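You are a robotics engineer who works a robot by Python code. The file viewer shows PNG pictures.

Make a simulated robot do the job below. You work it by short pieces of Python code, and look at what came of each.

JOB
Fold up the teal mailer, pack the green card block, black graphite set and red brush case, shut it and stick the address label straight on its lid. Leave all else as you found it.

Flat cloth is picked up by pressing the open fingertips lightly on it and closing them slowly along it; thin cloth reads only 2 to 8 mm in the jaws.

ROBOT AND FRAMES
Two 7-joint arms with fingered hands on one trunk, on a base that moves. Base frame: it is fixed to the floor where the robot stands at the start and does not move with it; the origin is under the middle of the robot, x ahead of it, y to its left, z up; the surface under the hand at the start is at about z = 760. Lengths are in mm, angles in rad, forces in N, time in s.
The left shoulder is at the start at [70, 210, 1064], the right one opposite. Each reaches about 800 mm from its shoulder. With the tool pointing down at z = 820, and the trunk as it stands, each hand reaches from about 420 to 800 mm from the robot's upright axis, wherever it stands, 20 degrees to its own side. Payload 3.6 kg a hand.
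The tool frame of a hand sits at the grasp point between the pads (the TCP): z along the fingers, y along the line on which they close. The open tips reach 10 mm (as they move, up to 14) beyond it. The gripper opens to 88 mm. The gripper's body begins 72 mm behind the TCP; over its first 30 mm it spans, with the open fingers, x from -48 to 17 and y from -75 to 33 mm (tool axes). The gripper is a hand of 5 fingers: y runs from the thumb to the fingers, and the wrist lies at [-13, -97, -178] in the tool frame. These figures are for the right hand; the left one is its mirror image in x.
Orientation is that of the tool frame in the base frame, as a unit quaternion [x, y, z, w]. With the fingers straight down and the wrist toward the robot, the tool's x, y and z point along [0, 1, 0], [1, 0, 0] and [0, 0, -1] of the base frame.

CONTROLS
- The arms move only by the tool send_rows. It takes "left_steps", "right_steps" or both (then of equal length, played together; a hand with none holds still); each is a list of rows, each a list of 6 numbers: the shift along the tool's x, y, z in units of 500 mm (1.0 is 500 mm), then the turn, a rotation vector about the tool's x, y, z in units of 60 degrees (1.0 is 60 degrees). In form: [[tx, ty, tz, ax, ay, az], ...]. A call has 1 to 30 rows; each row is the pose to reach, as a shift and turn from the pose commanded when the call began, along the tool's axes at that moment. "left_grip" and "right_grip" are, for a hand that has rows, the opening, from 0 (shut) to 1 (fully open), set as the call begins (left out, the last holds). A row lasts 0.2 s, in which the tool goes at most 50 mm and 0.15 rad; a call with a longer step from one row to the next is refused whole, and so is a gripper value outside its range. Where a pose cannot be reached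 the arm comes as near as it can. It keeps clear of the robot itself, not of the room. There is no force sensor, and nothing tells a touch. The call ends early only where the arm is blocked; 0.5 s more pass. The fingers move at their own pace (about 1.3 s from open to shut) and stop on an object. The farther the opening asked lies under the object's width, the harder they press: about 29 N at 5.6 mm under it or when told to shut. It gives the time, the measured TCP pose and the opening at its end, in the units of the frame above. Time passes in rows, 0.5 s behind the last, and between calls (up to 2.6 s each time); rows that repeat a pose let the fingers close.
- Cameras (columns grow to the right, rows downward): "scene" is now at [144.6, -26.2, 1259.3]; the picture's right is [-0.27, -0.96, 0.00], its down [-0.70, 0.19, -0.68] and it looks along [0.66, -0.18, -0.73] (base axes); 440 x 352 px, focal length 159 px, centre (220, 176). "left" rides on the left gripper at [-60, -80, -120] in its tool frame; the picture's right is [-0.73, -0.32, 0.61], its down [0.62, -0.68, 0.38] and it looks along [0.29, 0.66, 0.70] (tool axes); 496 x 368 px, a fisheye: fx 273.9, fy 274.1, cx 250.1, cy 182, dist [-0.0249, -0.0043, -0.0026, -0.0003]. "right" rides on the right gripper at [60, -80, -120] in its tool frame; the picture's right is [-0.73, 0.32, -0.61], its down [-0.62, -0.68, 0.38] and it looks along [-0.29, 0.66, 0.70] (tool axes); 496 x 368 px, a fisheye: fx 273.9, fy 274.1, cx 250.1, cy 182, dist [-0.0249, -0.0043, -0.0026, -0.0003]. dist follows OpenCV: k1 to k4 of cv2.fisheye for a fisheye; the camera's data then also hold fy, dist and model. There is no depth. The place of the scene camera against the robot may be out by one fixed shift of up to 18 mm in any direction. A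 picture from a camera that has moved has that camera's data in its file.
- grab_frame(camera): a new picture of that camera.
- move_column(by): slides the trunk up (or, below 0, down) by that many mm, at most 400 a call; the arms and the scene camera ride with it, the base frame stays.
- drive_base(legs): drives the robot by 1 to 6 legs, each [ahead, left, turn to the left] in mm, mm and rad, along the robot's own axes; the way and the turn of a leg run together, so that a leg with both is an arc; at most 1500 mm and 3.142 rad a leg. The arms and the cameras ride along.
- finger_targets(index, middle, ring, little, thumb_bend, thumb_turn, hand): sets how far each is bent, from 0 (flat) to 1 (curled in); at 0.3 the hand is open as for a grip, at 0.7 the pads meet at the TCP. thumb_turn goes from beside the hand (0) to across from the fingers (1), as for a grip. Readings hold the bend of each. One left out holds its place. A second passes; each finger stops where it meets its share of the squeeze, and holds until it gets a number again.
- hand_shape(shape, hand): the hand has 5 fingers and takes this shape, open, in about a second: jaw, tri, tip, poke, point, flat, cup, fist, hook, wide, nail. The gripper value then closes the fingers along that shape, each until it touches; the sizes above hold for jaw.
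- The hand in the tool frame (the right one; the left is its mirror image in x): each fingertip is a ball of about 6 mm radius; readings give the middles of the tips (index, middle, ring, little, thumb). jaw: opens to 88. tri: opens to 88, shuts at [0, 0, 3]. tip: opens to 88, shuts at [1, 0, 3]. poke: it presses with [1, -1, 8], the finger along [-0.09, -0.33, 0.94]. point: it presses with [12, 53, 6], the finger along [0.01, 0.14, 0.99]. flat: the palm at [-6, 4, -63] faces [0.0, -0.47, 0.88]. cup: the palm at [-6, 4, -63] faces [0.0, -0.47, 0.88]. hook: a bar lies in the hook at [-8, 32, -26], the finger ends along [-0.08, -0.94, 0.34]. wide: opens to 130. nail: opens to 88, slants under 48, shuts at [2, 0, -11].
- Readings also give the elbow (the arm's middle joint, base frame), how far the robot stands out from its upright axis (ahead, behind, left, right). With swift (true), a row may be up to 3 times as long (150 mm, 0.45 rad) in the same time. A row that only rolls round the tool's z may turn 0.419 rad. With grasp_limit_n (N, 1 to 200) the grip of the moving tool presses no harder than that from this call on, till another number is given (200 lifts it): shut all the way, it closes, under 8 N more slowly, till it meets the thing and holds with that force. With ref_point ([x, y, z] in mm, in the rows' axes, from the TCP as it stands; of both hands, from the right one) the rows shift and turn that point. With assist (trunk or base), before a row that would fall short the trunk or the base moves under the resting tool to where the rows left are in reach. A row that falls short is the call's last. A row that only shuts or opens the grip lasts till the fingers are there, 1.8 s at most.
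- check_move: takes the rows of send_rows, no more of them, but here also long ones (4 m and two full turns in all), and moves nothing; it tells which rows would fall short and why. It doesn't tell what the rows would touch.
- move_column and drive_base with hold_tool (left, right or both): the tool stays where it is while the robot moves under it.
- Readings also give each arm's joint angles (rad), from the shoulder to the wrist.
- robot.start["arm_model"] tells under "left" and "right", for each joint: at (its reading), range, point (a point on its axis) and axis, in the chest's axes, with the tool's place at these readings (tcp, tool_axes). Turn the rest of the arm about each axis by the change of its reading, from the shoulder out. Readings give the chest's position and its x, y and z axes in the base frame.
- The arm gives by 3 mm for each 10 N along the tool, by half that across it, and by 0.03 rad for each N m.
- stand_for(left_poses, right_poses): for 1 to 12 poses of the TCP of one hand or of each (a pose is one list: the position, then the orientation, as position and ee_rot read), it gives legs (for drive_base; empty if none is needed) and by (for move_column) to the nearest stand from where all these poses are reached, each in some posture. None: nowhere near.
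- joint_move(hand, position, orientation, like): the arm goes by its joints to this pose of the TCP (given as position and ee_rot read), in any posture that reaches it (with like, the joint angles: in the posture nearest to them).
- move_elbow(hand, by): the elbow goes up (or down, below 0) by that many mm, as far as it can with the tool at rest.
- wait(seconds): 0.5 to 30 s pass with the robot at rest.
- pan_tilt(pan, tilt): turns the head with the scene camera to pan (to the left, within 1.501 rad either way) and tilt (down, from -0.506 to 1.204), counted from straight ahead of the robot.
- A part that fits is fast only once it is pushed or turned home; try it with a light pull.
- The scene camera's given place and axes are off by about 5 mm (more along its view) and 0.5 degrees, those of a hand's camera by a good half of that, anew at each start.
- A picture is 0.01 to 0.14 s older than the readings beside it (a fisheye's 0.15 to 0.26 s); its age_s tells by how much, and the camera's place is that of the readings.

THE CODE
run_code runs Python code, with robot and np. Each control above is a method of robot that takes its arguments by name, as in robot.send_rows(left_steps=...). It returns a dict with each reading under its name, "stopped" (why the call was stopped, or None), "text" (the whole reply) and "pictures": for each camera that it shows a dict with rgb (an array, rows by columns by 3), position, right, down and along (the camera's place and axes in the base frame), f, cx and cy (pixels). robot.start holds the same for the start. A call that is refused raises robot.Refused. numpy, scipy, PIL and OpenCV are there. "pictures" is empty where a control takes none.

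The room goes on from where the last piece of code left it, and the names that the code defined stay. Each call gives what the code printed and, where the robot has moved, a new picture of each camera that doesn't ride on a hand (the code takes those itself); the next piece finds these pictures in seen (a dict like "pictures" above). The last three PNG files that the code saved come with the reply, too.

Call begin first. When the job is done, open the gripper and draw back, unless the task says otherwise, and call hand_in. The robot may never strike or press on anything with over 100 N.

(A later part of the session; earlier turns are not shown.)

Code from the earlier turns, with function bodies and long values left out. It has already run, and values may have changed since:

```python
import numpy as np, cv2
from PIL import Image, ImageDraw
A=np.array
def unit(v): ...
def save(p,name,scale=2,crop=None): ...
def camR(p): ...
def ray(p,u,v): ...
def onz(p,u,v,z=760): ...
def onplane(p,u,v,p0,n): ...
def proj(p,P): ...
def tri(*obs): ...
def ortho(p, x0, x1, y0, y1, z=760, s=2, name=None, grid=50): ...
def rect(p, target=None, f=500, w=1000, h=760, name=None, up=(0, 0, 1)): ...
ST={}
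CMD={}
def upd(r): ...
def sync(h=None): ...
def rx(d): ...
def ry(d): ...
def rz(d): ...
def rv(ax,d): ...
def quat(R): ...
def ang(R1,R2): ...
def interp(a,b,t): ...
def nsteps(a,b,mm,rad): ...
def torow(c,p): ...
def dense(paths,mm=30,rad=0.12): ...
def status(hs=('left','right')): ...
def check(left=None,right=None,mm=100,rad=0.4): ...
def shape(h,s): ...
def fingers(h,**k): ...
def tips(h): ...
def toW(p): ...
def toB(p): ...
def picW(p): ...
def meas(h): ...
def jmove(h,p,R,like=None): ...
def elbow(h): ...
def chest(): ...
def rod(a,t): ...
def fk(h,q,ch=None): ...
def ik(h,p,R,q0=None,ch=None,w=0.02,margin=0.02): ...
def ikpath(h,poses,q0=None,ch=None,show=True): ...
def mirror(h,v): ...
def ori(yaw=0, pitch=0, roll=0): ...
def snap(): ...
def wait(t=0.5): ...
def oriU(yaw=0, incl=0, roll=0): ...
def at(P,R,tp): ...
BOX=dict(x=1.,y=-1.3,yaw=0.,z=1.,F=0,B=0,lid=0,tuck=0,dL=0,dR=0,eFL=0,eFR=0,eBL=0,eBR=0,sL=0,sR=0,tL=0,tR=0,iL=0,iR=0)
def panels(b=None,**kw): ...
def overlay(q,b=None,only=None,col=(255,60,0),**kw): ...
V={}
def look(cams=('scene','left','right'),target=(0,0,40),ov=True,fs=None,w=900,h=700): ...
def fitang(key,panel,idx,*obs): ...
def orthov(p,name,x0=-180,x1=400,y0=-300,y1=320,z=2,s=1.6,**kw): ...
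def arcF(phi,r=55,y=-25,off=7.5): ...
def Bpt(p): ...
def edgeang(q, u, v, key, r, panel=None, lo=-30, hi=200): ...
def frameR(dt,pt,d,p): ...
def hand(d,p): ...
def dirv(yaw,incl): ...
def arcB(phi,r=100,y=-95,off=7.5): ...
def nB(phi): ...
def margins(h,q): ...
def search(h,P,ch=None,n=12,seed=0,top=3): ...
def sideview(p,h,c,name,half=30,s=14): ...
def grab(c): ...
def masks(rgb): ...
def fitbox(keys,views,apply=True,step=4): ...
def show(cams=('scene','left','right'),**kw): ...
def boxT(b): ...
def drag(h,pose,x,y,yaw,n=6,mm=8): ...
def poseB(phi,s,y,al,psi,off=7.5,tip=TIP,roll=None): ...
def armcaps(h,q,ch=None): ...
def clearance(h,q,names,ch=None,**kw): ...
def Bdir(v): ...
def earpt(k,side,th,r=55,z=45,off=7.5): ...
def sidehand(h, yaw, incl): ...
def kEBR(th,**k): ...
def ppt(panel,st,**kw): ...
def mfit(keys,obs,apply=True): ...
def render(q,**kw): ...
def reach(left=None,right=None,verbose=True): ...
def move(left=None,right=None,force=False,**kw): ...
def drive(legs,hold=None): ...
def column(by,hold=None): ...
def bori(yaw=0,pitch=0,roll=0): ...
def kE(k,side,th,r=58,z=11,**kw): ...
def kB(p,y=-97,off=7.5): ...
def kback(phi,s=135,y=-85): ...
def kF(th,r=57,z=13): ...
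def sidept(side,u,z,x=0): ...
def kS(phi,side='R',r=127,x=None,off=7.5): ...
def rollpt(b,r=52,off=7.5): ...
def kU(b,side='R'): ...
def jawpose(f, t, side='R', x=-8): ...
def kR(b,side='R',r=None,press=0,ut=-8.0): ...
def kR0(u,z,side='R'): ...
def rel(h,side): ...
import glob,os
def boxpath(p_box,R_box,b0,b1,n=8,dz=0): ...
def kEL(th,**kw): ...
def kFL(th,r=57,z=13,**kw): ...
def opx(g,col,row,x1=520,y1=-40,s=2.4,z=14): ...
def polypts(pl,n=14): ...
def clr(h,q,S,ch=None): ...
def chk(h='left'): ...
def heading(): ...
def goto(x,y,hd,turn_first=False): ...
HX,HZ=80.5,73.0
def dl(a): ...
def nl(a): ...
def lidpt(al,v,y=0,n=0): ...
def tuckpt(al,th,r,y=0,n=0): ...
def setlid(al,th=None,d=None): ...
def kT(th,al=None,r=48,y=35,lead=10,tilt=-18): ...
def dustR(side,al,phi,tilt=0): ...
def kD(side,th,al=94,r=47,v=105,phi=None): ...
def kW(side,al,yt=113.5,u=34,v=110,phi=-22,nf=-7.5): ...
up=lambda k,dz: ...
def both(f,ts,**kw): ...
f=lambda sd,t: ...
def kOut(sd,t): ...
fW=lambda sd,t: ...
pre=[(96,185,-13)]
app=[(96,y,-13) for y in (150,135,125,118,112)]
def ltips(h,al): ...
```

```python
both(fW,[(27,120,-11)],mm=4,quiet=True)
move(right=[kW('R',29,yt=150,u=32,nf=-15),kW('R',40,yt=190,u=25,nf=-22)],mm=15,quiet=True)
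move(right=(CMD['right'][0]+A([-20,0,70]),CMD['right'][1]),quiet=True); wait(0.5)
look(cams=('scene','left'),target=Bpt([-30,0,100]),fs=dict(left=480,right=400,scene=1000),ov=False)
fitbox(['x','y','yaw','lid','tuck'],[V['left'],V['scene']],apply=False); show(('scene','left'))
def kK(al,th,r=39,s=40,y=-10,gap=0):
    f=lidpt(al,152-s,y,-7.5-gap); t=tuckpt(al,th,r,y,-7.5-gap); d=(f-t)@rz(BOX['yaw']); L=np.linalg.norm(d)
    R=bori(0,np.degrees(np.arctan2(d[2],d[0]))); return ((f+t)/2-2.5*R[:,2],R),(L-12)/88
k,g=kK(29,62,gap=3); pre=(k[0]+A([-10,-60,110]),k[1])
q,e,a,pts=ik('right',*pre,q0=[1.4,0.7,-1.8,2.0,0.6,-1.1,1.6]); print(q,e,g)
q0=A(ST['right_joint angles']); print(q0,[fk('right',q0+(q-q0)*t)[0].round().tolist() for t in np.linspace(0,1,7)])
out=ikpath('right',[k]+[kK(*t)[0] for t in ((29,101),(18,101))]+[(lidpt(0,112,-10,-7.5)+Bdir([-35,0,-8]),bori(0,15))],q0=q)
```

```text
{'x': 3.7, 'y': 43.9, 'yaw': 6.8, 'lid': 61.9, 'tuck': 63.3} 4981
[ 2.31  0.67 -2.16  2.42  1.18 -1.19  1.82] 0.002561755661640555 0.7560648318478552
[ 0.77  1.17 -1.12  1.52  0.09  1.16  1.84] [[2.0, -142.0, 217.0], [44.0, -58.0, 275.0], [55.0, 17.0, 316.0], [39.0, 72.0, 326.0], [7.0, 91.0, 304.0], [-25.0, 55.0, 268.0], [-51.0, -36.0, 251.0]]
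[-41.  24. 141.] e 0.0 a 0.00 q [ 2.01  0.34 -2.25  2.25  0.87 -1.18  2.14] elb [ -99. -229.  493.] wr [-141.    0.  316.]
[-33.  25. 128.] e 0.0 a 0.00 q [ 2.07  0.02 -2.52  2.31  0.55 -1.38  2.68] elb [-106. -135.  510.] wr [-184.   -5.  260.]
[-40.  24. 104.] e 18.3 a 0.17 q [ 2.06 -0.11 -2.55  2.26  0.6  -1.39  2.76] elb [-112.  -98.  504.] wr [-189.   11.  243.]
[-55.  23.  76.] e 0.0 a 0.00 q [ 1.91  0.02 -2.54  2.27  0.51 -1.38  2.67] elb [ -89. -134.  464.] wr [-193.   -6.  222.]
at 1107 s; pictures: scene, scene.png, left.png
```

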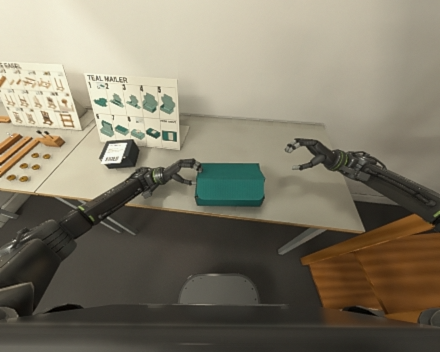

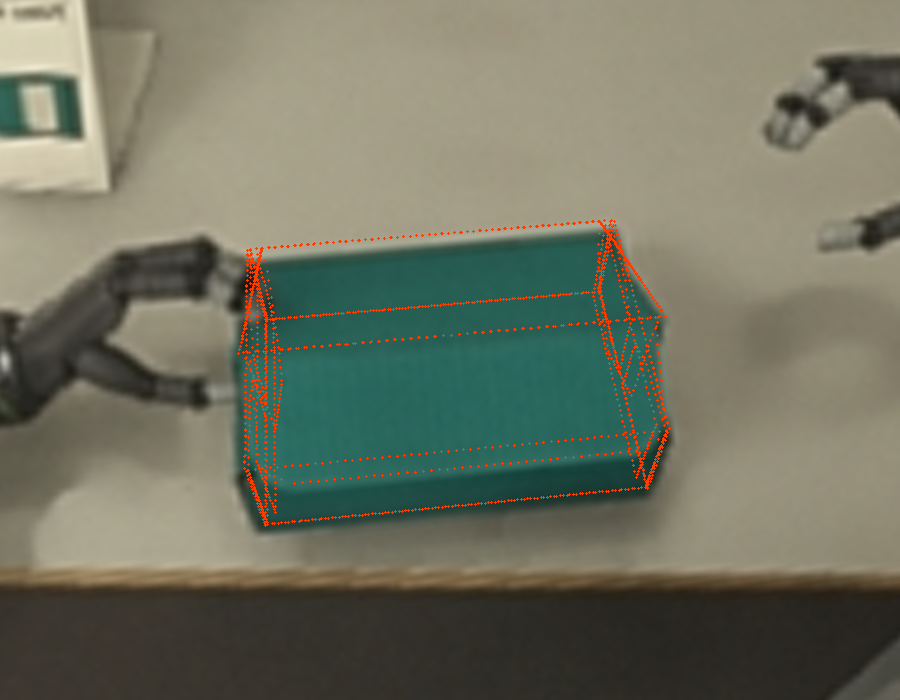

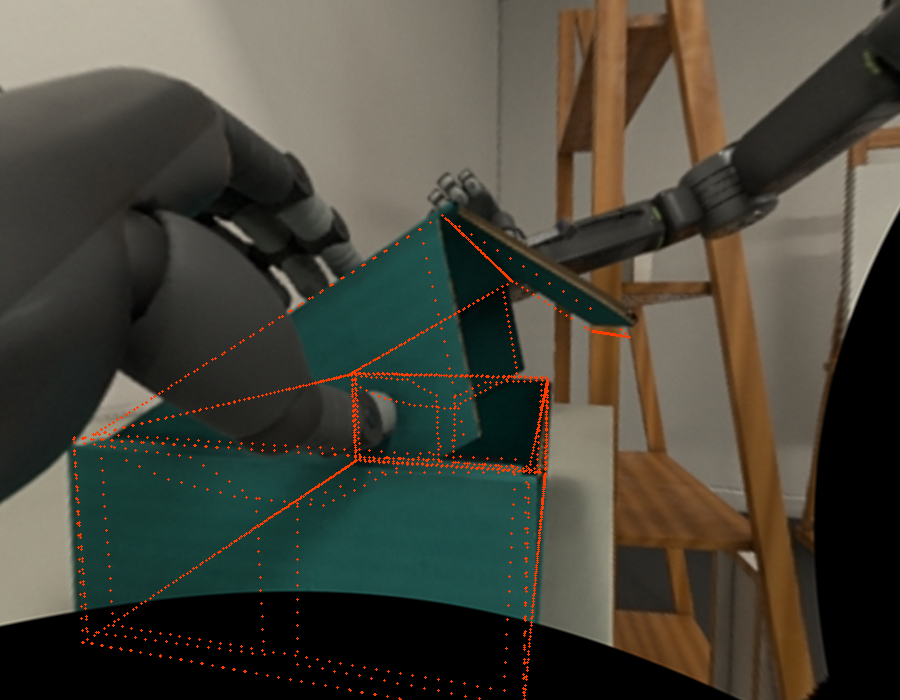

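```python
BOX.update(x=4.5,y=43.5,yaw=6.7); setlid(30,63,90)
def kK(al,th,r=39,s=40,y=-30,gap=0,tilt=18):
    f=lidpt(al,152-s,y,-7.5-gap); t=tuckpt(al,th,r,y,-7.5-gap); d=(f-t)@rz(BOX['yaw']); L=np.linalg.norm(d)
    R=bori(0,np.degrees(np.arctan2(d[2],d[0])))@ry(tilt); return ((f+t)/2-2.5*R[:,2],R),(L-12)/88
for back in (0,70):
    ch=(chest()[0]+Bdir([-back,0,0]),chest()[1]); print('== back',back)
    k,g=kK(30,63,gap=3); pre=(k[0]+A([-10,-50,90]),k[1])
    out=ikpath('right',[pre,k]+[kK(*t)[0] for t in ((30,101),(18,101))]+[(lidpt(0,112,-30,-7.5)+Bdir([-35,0,-8]),bori(0,15)@ry(18))],q0=[1.4,0.7,-1.8,2.0,0.6,-1.1,1.6],ch=ch)
    out=ikpath('left',[CMD['left']],ch=ch)
```

```text
== back 0
[-52. -43. 233.] e 0.0 a 0.00 q [ 1.9   1.04 -1.87  2.49  0.97 -1.12  1.74] elb [-180. -409.  434.] wr [-144. -121.  396.]
[-42.   7. 143.] e 0.0 a 0.00 q [ 1.64  0.79 -1.96  2.35  0.61 -1.13  1.97] elb [-125. -351.  390.] wr [-134.  -71.  306.]
[-34.   8. 130.] e 0.0 a 0.00 q [ 1.29  0.83 -1.83  2.4   0.03 -1.31  1.95] elb [-142. -361.  313.] wr [-172.  -76.  253.]
[-43.   7. 103.] e 0.0 a 0.00 q [ 0.7   0.84 -1.48  2.36 -0.45 -1.25  1.73] elb [-211. -371.  212.] wr [-203.  -79.  193.]
[-58.   6.  76.] e 0.0 a 0.00 q [ 0.58  0.81 -1.25  2.35 -0.07 -1.26  1.55] elb [-224. -366.  194.] wr [-186.  -76.  210.]
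[-26. 149. 116.] e 0.0 a 0.00 q [ 0.61  0.73 -1.04  1.37 -0.15  1.05  1.55] elb [-307.  439.  192.] wr [-47. 349.  89.]
== back 70
[-52. -43. 233.] e 0.0 a 0.00 q [ 1.79  0.96 -1.77  2.23  1.03 -1.05  1.56] elb [-229. -400.  421.] wr [-144. -121.  396.]
[-42.   7. 143.] e 0.0 a 0.00 q [ 1.55  0.76 -1.82  2.1   0.73 -1.02  1.74] elb [-189. -351.  372.] wr [-134.  -71.  306.]
[-34.   8. 130.] e 0.0 a 0.00 q [ 1.3   0.79 -1.74  2.17  0.14 -1.11  1.86] elb [-204. -360.  316.] wr [-172.  -76.  253.]
[-43.   7. 103.] e 0.0 a 0.00 q [ 0.9   0.8  -1.53  2.16 -0.31 -1.12  1.8 ] elb [-244. -365.  240.] wr [-203.  -79.  193.]
[-58.   6.  76.] e 0.0 a 0.00 q [ 0.97  0.79 -1.52  2.14  0.09 -1.11  1.72] elb [-233. -362.  252.] wr [-186.  -76.  210.]
[-26. 149. 116.] e 0.0 a 0.00 q [ 0.82  0.55 -1.15  0.95 -0.11  1.23  1.57] elb [-313.  389.  205.] wr [-47. 349.  89.]
at 1107 s; pictures: none, as the robot has not moved
```

```python
pl0=CMD['left']
drive([[-60,0,0]],hold='left'); print(meas('left')[0]-pl0[0])
move(left=pl0,mm=4,quiet=True)
k,g=kK(30,63,gap=4); pre=(k[0]+A([-10,-70,100]),k[1])
q,e,a,pts=ik('right',*pre,q0=[1.5,0.9,-1.7,2.2,0.8,-1.05,1.6]); print(q,e,g)
q0=A(ST['right_joint angles']); print(q0,[fk('right',q0+(q-q0)*t)[0].round().tolist() for t in np.linspace(0,1,7)])
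jmove('right',*pre,like=q)
move(right=[(k[0]+A([0,0,45]),k[1])],rg=float(g),mm=20,quiet=True); wait(0.5)
look(target=Bpt([-40,0,110]),fs=dict(left=480,right=400,scene=1000))
```

```text
drive None chest [-532.3     9.77  384.  ] heading 7.0
[-0.23 -1.64 -0.84]
[ 1.82  1.05 -1.77  2.29  1.07 -1.06  1.51] 0.0008877794780555925 0.7656563596163846
[ 0.77  1.17 -1.12  1.52  0.09  1.16  1.84] [[-55.0, -150.0, 216.0], [-4.0, -101.0, 259.0], [27.0, -64.0, 288.0], [39.0, -36.0, 298.0], [27.0, -22.0, 289.0], [-4.0, -29.0, 266.0], [-52.0, -63.0, 244.0]]
right p [-51.8  -62.18 243.5 ] err [ 0.23  0.77 -0.06] rot err 0.004 w 40.5 q [1.772, 1.059, -1.705, 2.293, 1.066, -1.086, 1.499]
at 1115 s; pictures: scene, scene.png, left.png, right.png
```

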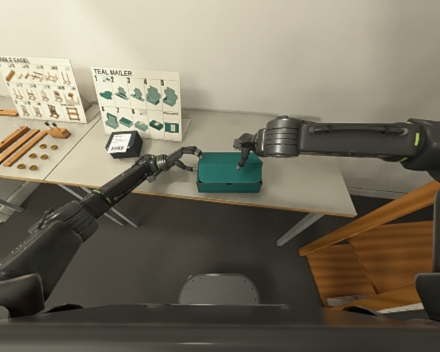

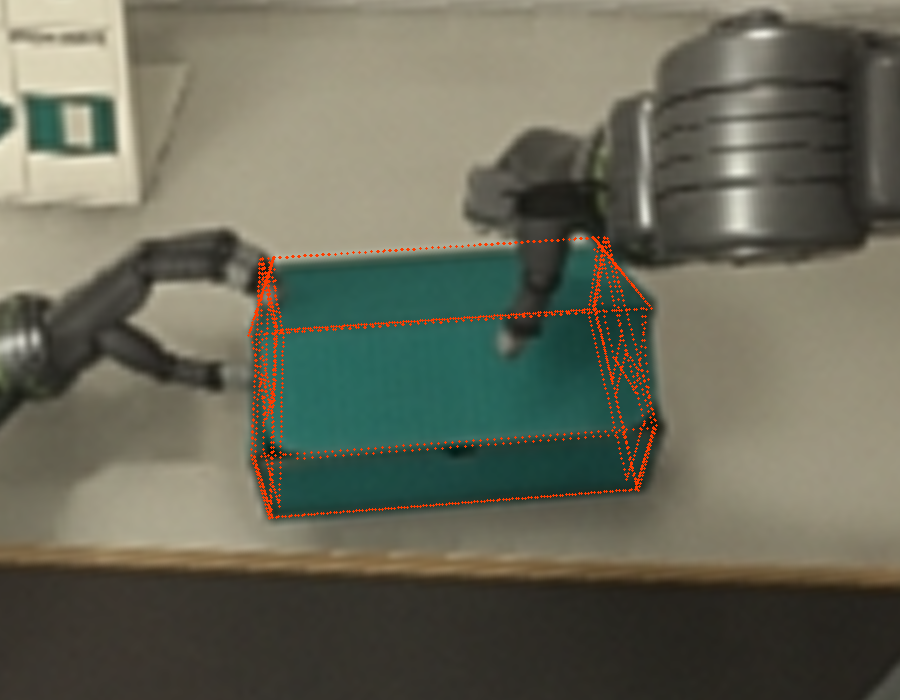

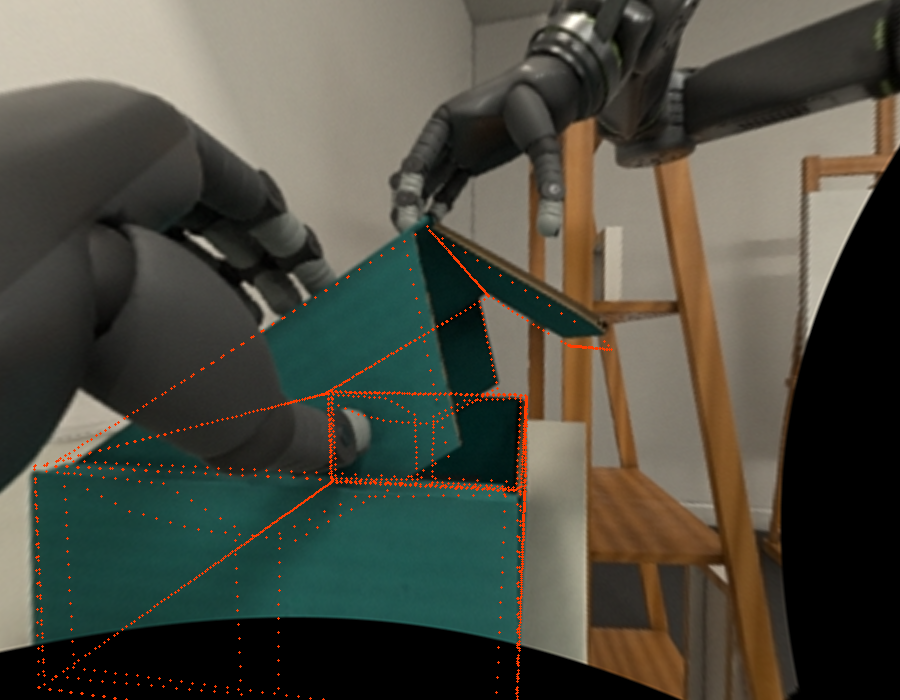

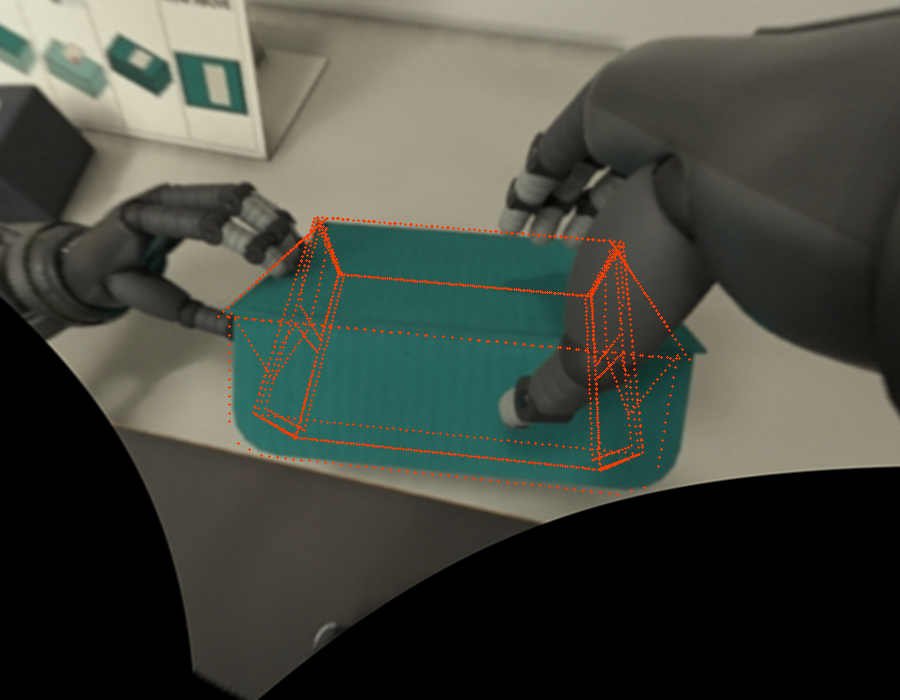

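```python
move(right=kK(31,62,gap=4)[0],mm=12,quiet=True,grasp_limit_n=30)
for th in (70,82,92,102):
    k,g=kK(30.5,th); move(right=k,rg=float(g),mm=4,rad=0.05,quiet=True); print(th,round(g*88,1),ST['right_grip_width'],meas('right')[0]-k[0])
wait(0.5); setlid(30.5,102,90)
look(target=Bpt([-40,0,100]),fs=dict(left=600,right=400,scene=1000),ov=False)
Image.fromarray(overlay(V['left'],only=['tuck','lid','F'])).save('left.png')
```

```text
70 61.3 57.2 [0.83 1.61 1.51]
82 57.5 57.2 [-1.38  0.57  0.96]
92 53.7 55.7 [-1.38  1.32  1.42]
102 49.4 49.8 [0.24 0.44 0.64]
at 1121 s; pictures: scene, scene.png, right.png, left.png
```

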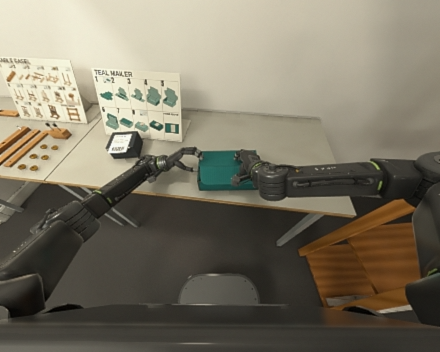

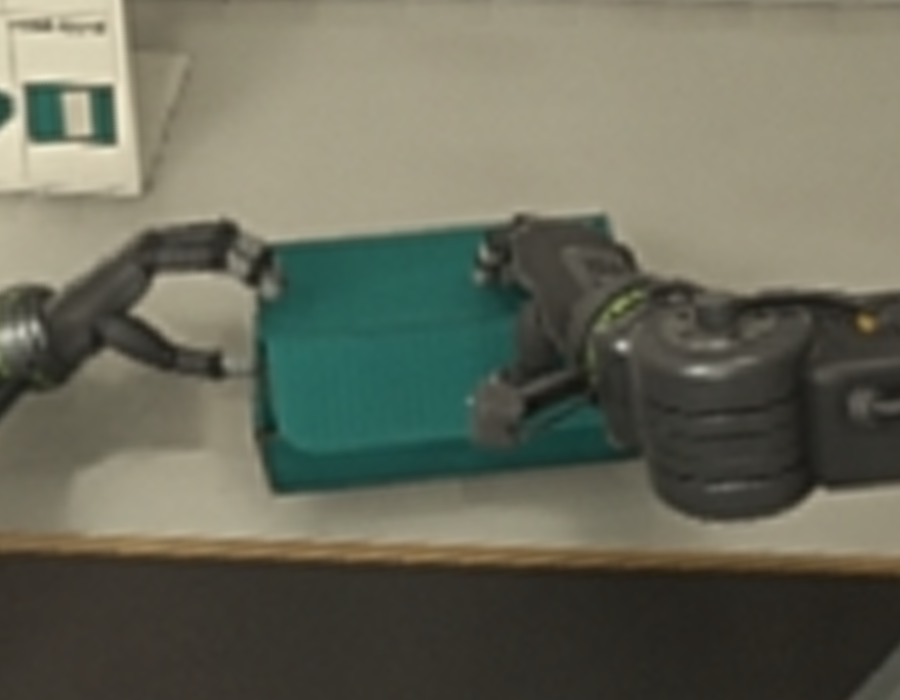

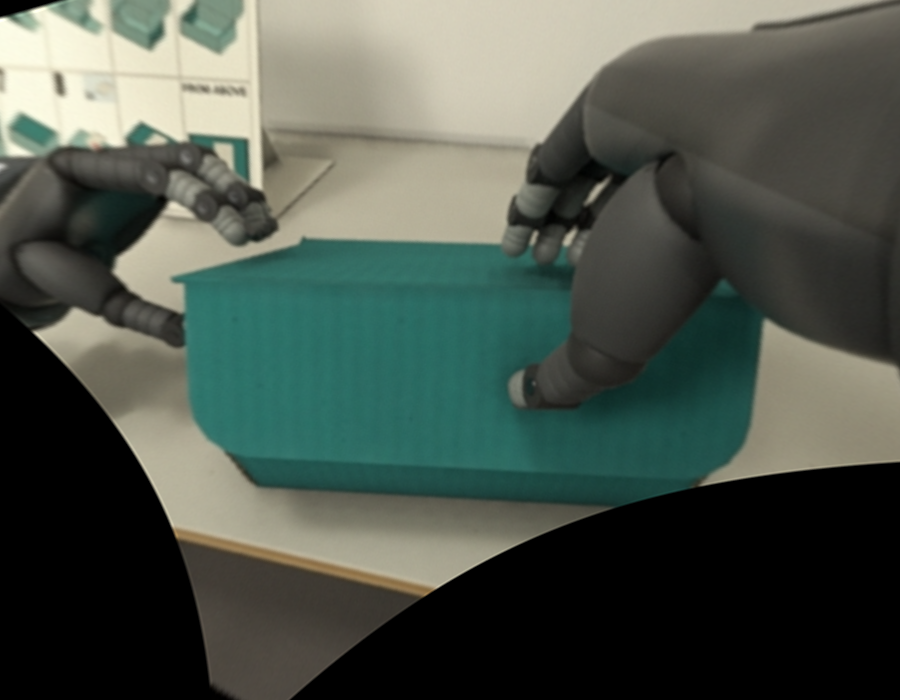

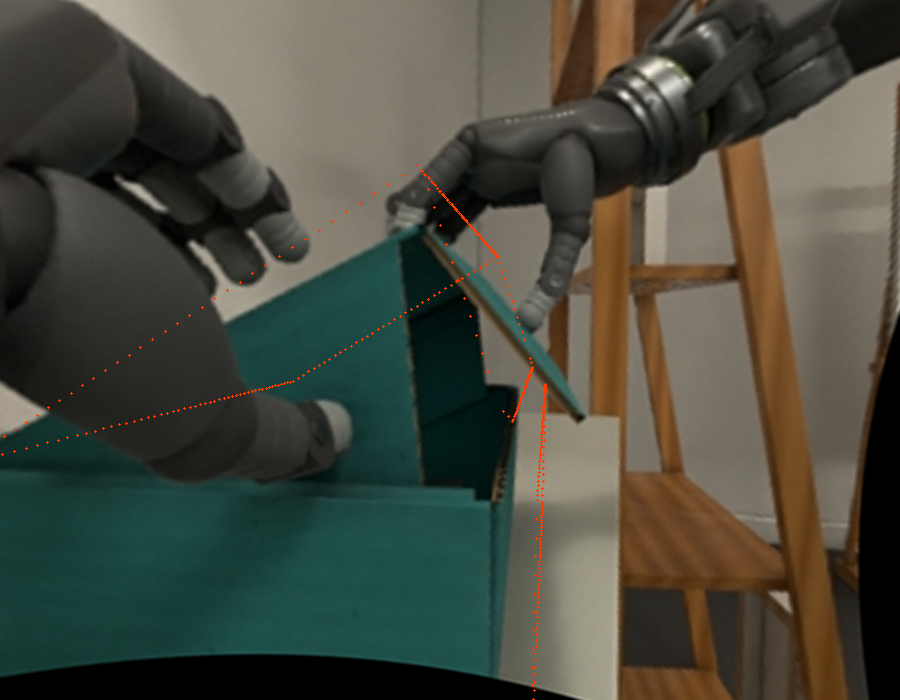

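```python
for th in (85,66):
    k,g=kK(31,th,gap=(0 if th>70 else 3)); move(right=k,rg=float(g),mm=5,rad=0.06,quiet=True)
wait(0.6); setlid(28,66,90); BOX['x']+=9
look(target=Bpt([-40,0,100]),fs=dict(left=480,right=400,scene=1000),ov=False)
fitbox(['x','y','yaw','lid','tuck'],[V['left'],V['scene'],V['right']]); show()
```

```text
{'x': 16.3, 'y': 43.6, 'yaw': 9.0, 'lid': 63.9, 'tuck': 63.5} 11507
at 1125 s; pictures: scene, scene.png, left.png, right.png
```

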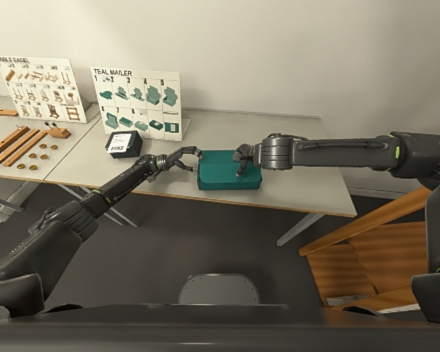

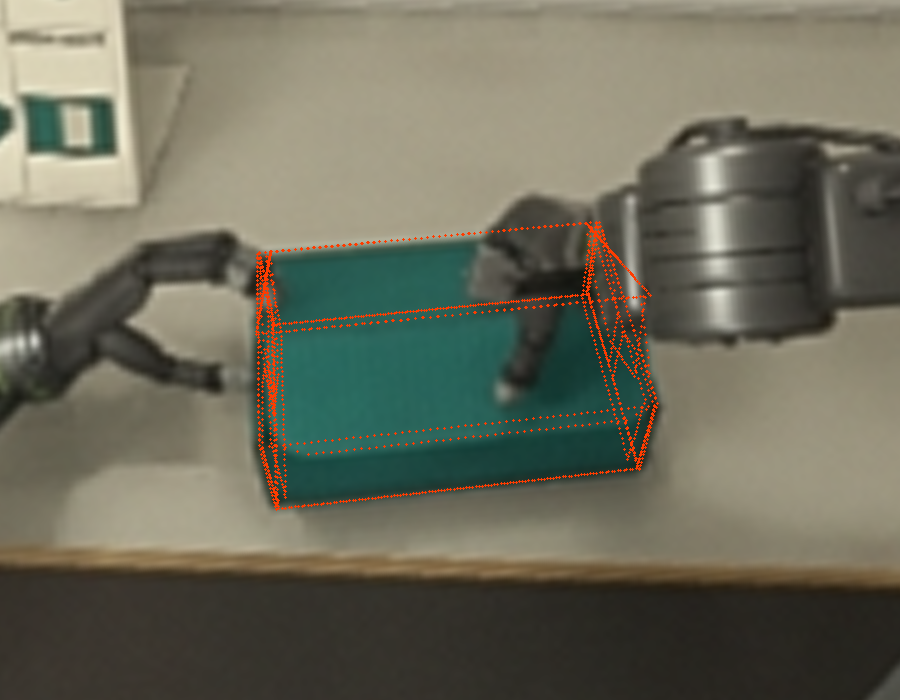

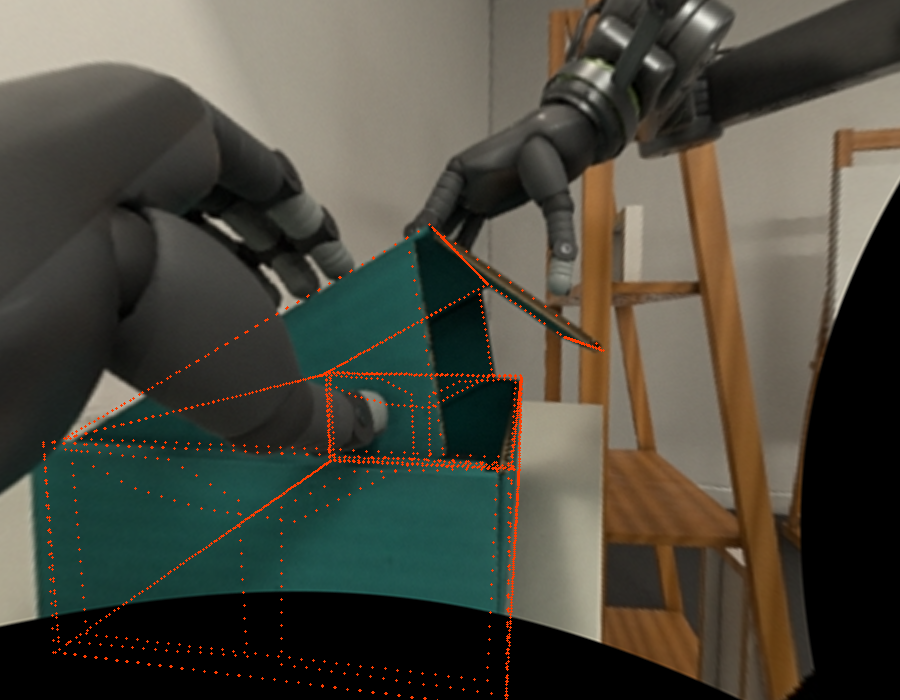

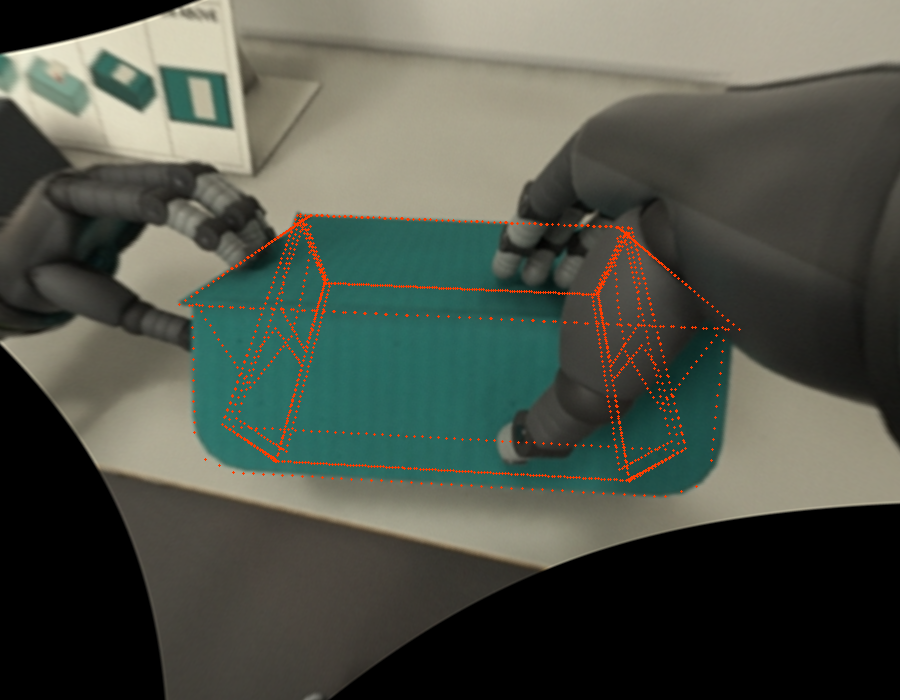

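```python
BOX.update(x=17.5,y=43.6,yaw=8.7)
p,R=CMD['left']
move(left=[(p+Bdir([0,45,8]),R),(p+Bdir([-30,90,110]),R)],mm=15,quiet=True)
RB=bori(-50,0); IDX=A([-5,50,2.])
def kBk(x,y=56,z=46): return at(Bpt([x,y,z]),RB,IDX)
pre=(kBk(100)[0]+Bdir([-40,130,190]),RB)
q,e,a,pts=ik('left',*pre,q0=[1.5,0.9,-1.7,1.7,1.8,-0.7,-0.3]); print(q,e)
q0=A(ST['left_joint angles']); print(q0,[fk('left',q0+(q-q0)*t)[0].round().tolist() for t in np.linspace(0,1,7)])
out=ikpath('left',[kBk(100,z=130),kBk(87)],q0=q)
wait(0.5); look(cams=('left','scene'),target=Bpt([0,0,100]),fs=dict(left=480,right=400,scene=1000))
```

```text
[ 1.72  0.9  -1.66  1.59  1.78 -0.95 -0.2 ] 0.0001035665024652563
[ 0.73  0.95 -0.91  1.45 -0.12  1.13  1.81] [[-72.0, 234.0, 227.0], [12.0, 236.0, 281.0], [79.0, 252.0, 306.0], [118.0, 268.0, 300.0], [119.0, 276.0, 274.0], [82.0, 276.0, 249.0], [14.0, 273.0, 241.0]]
[ 74. 151. 135.] e 0.0 a 0.00 q [ 1.48  0.51 -1.65  1.32  1.55 -0.79 -0.04] elb [-231.  386.  354.] wr [  9. 224. 313.]
[ 61. 149.  51.] e 0.0 a 0.00 q [ 1.29  0.49 -1.61  1.28  1.4  -0.69 -0.04] elb [-239.  380.  302.] wr [ -4. 222. 229.]
at 1129 s; pictures: scene, left.png, scene.png
```

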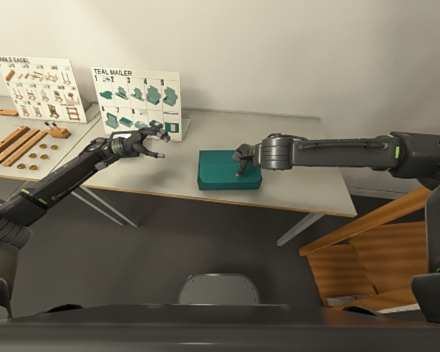

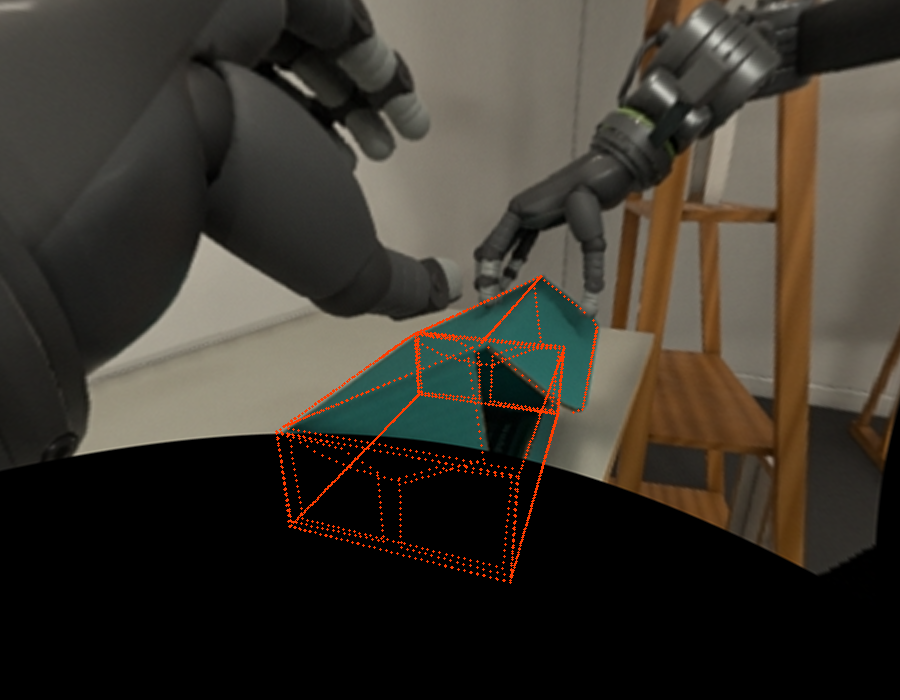

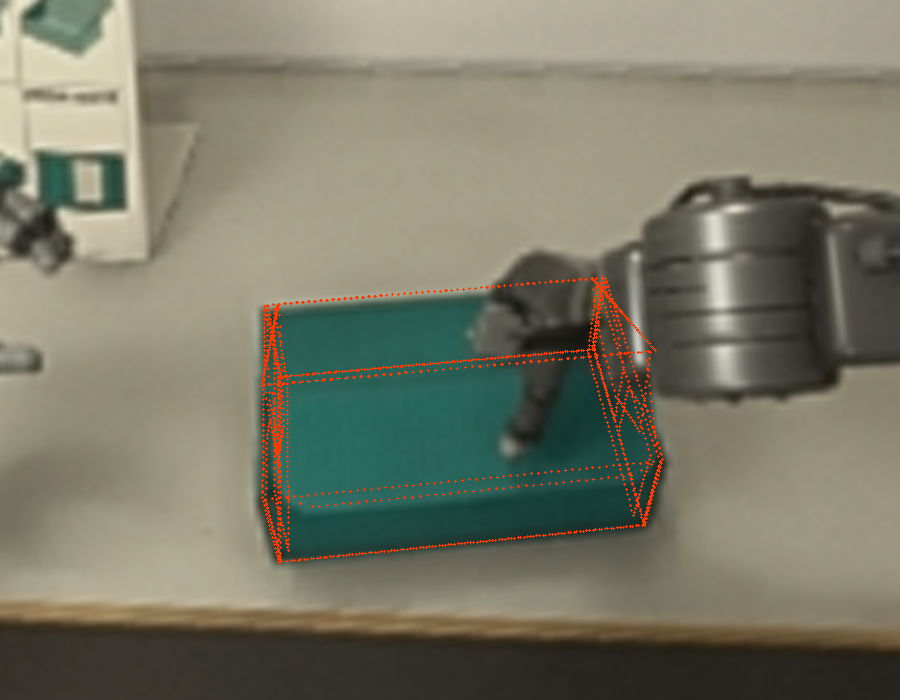

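```python
jmove('left',*pre,like=q)
move(left=[kBk(102,y=62,z=135)],lg=1,quiet=True)
move(left=[kBk(100,y=62,z=46)],mm=15); wait(0.5)
print(((tips('left')-Bpt([0,0,0]))@rz(BOX['yaw'])).round(1))
look(target=Bpt([50,90,60]),fs=dict(left=420,right=500,scene=1000))
```

```text
left p [ 13.74 273.09 240.4 ] err [-0.68 -0.2  -0.6 ] rot err 0.004 w 41.1 q [1.625, 0.915, -1.557, 1.606, 1.717, -0.988, -0.183]
left p [ 75.05 158.25  51.  ] err [2.34 1.48 0.  ] rot err 0.004 w 87.8 q [1.325, 0.468, -1.684, 1.203, 1.522, -0.641, -0.129]
[[101.4  64.1  45.7]
 [113.6  73.1  44.9]
 [123.8  81.1  47.1]
 [131.9  91.6  63.2]
 [ 42.2 142.9  47.2]]
at 1137 s; pictures: scene, scene.png, left.png, right.png
```

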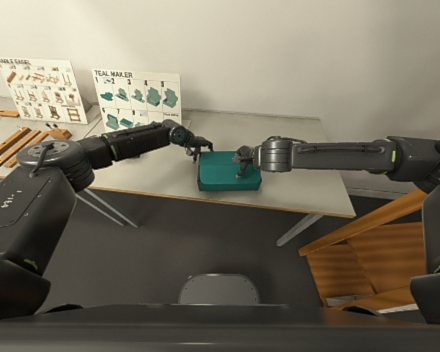

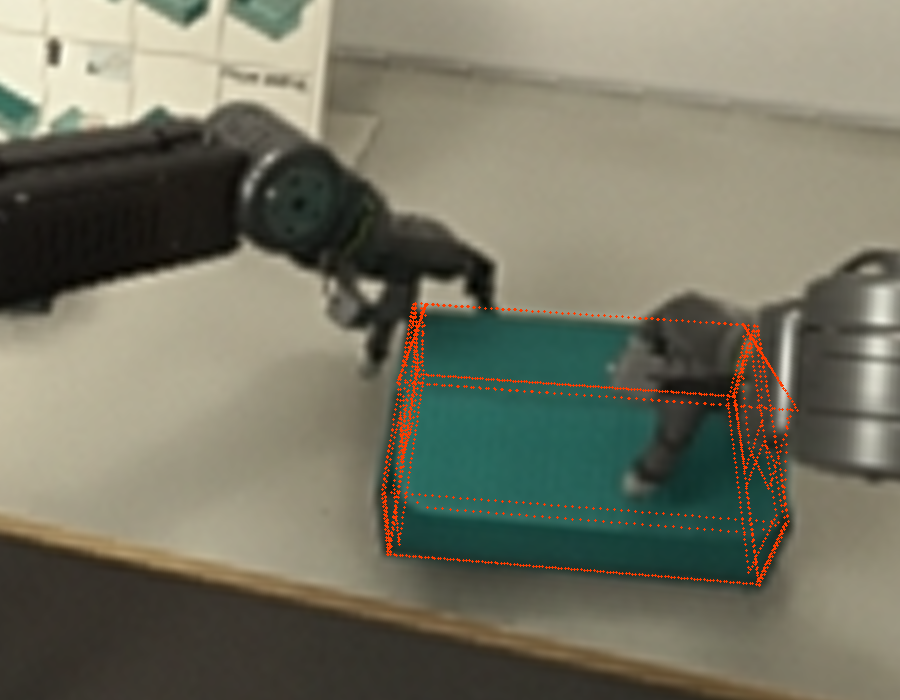

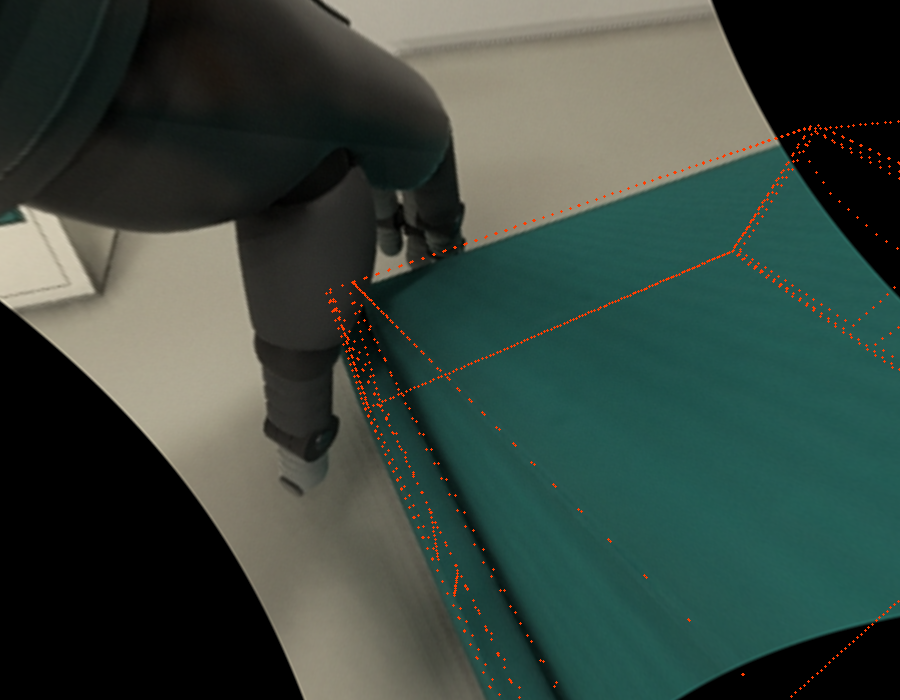

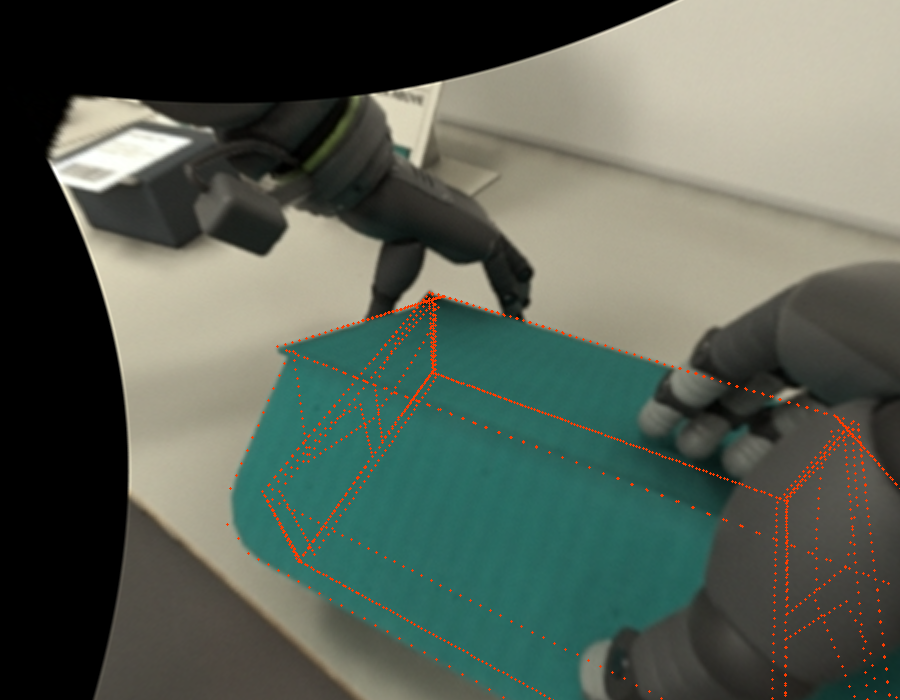

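```python
move(left=[kBk(92,y=54),kBk(85,y=54)],mm=4,quiet=True)
print(((tips('left')-Bpt([0,0,0]))@rz(BOX['yaw']))[[0,4]].round(1))
KK=lambda al,th,**kw: kK(al,th,**dict(dict(y=50,tilt=26,r=41),**kw))
k,g=KK(29,63,gap=5)
print(reach(right=[k]+[KK(31,t)[0] for t in (75,90,103)]+[KK(18,103)[0]]))
move(right=[(CMD['right'][0]+A([0,0,8]),CMD['right'][1]),k],rg=float(g),mm=12,rad=0.06)
for al,th in ((30,72),(31,84),(31.5,94)):
    k,g=KK(al,th); move(right=k,rg=float(g),mm=4,rad=0.05,quiet=True); print(th,round(g*88,1),ST['right_grip_width'],meas('right')[0]-k[0])
wait(0.5); setlid(31,94,90)
look(target=Bpt([-50,20,100]),fs=dict(left=420,right=400,scene=1300),ov=False); show(('right',),only=['tuck','lid','F'])
```

```text
[[ 86.6  54.3  45.4]
 [ 26.5 133.9  46.9]]
True
right p [-41.92  84.1  141.3 ] err [-0.1   0.1  -0.12] rot err 0.004 w 71.5 q [1.414, 0.609, -1.73, 2.033, 0.579, -0.995, 1.861]
72 62.3 71.4 [-0.81 -1.54  0.45]
84 58.2 71.4 [-0.27 -1.28  0.01]
94 54.2 63.2 [-1.03 -1.12 -0.77]
at 1150 s; pictures: scene, scene.png, left.png, right.png
```

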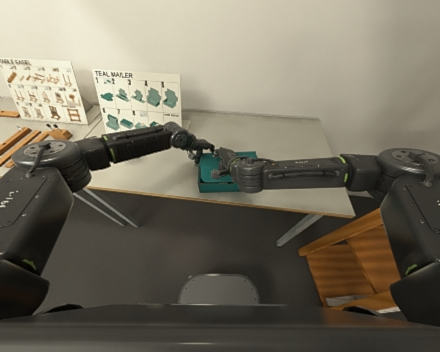

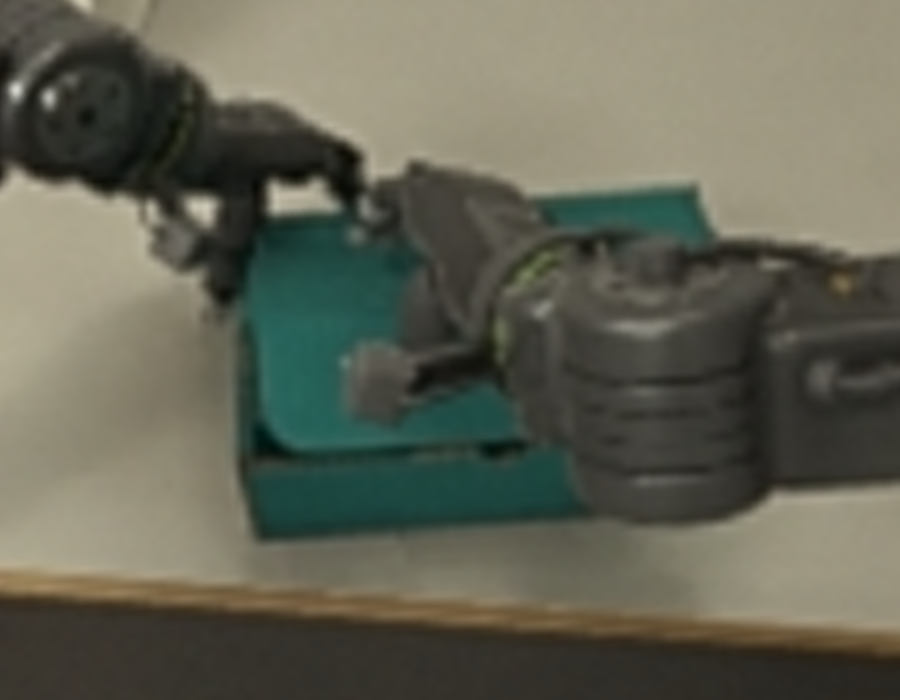

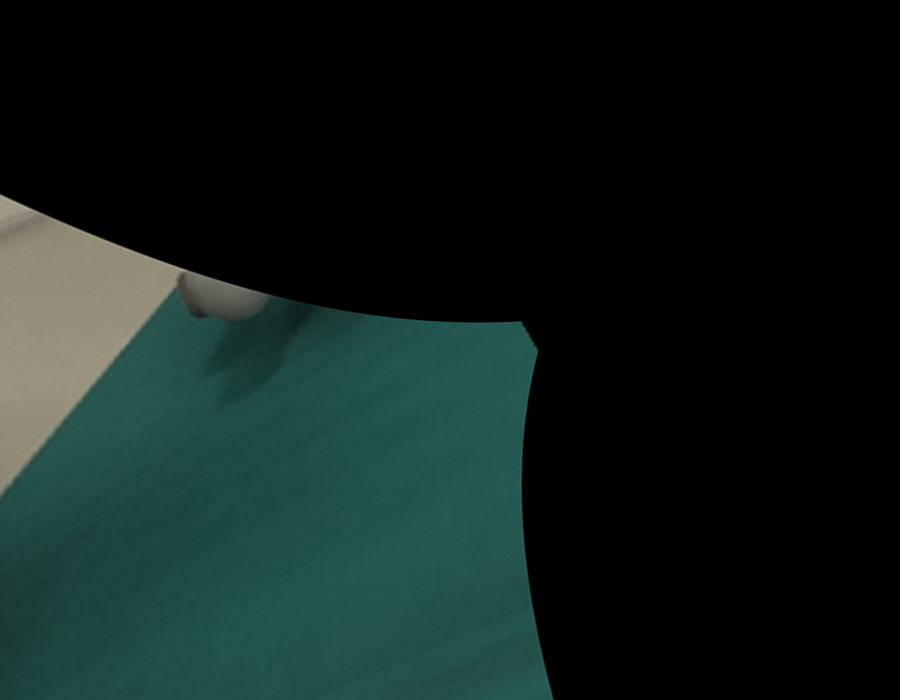

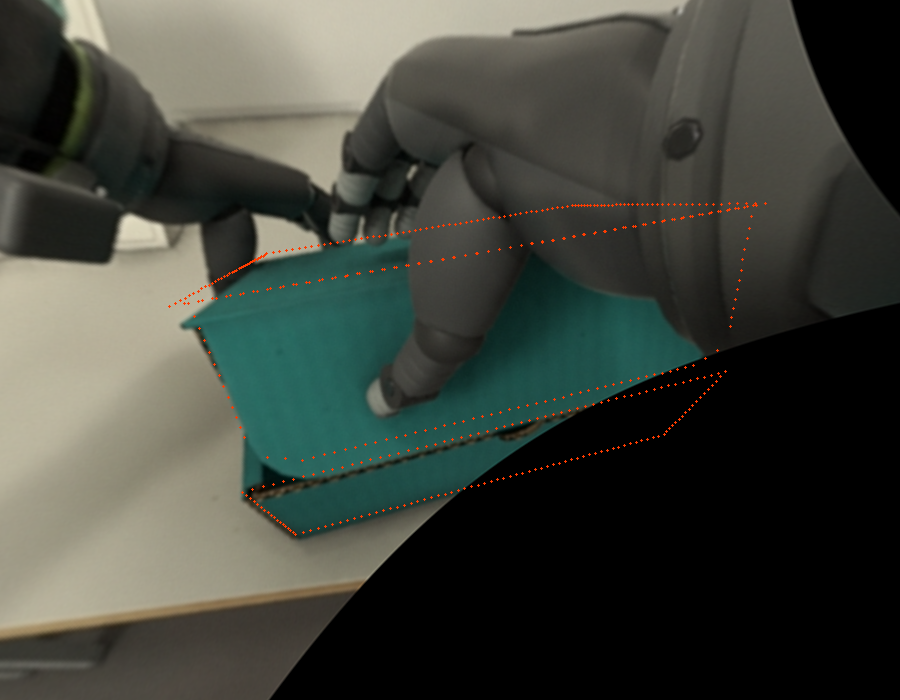

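```python
k,g=KK(31.5,104); move(right=k,rg=float(g),mm=3,rad=0.04); wait(0.8)
def btips(h): return ((tips(h)-Bpt([0,0,0]))@rz(BOX['yaw']))[[0,1,4]].round(1)
print(g*88,ST['right_grip_width'],btips('right'),btips('left'))
setlid(29,102,90)
look(target=Bpt([-70,50,95]),fs=dict(left=420,right=520,scene=1300),ov=False); os.remove('left.png'); Image.fromarray(overlay(V['right'],only=['tuck','lid','F'])).save('r2.png')
```

```text
right p [-31.43  84.82 132.5 ] err [-1.36 -0.98  0.66] rot err 0.006 w 62.3 q [1.267, 0.621, -1.751, 2.077, 0.045, -1.058, 1.993]
49.693773617062746 62.3 [[ -7.8  54.1 141.6]
 [ -5.6  41.3 136.5]
 [-75.8  51.1 113.7]] [[ 83.6  60.6  44.2]
 [ 99.1  65.4  45.4]
 [ 26.1 133.5  47.7]]
at 1158 s; pictures: scene, scene.png, right.png, r2.png
```

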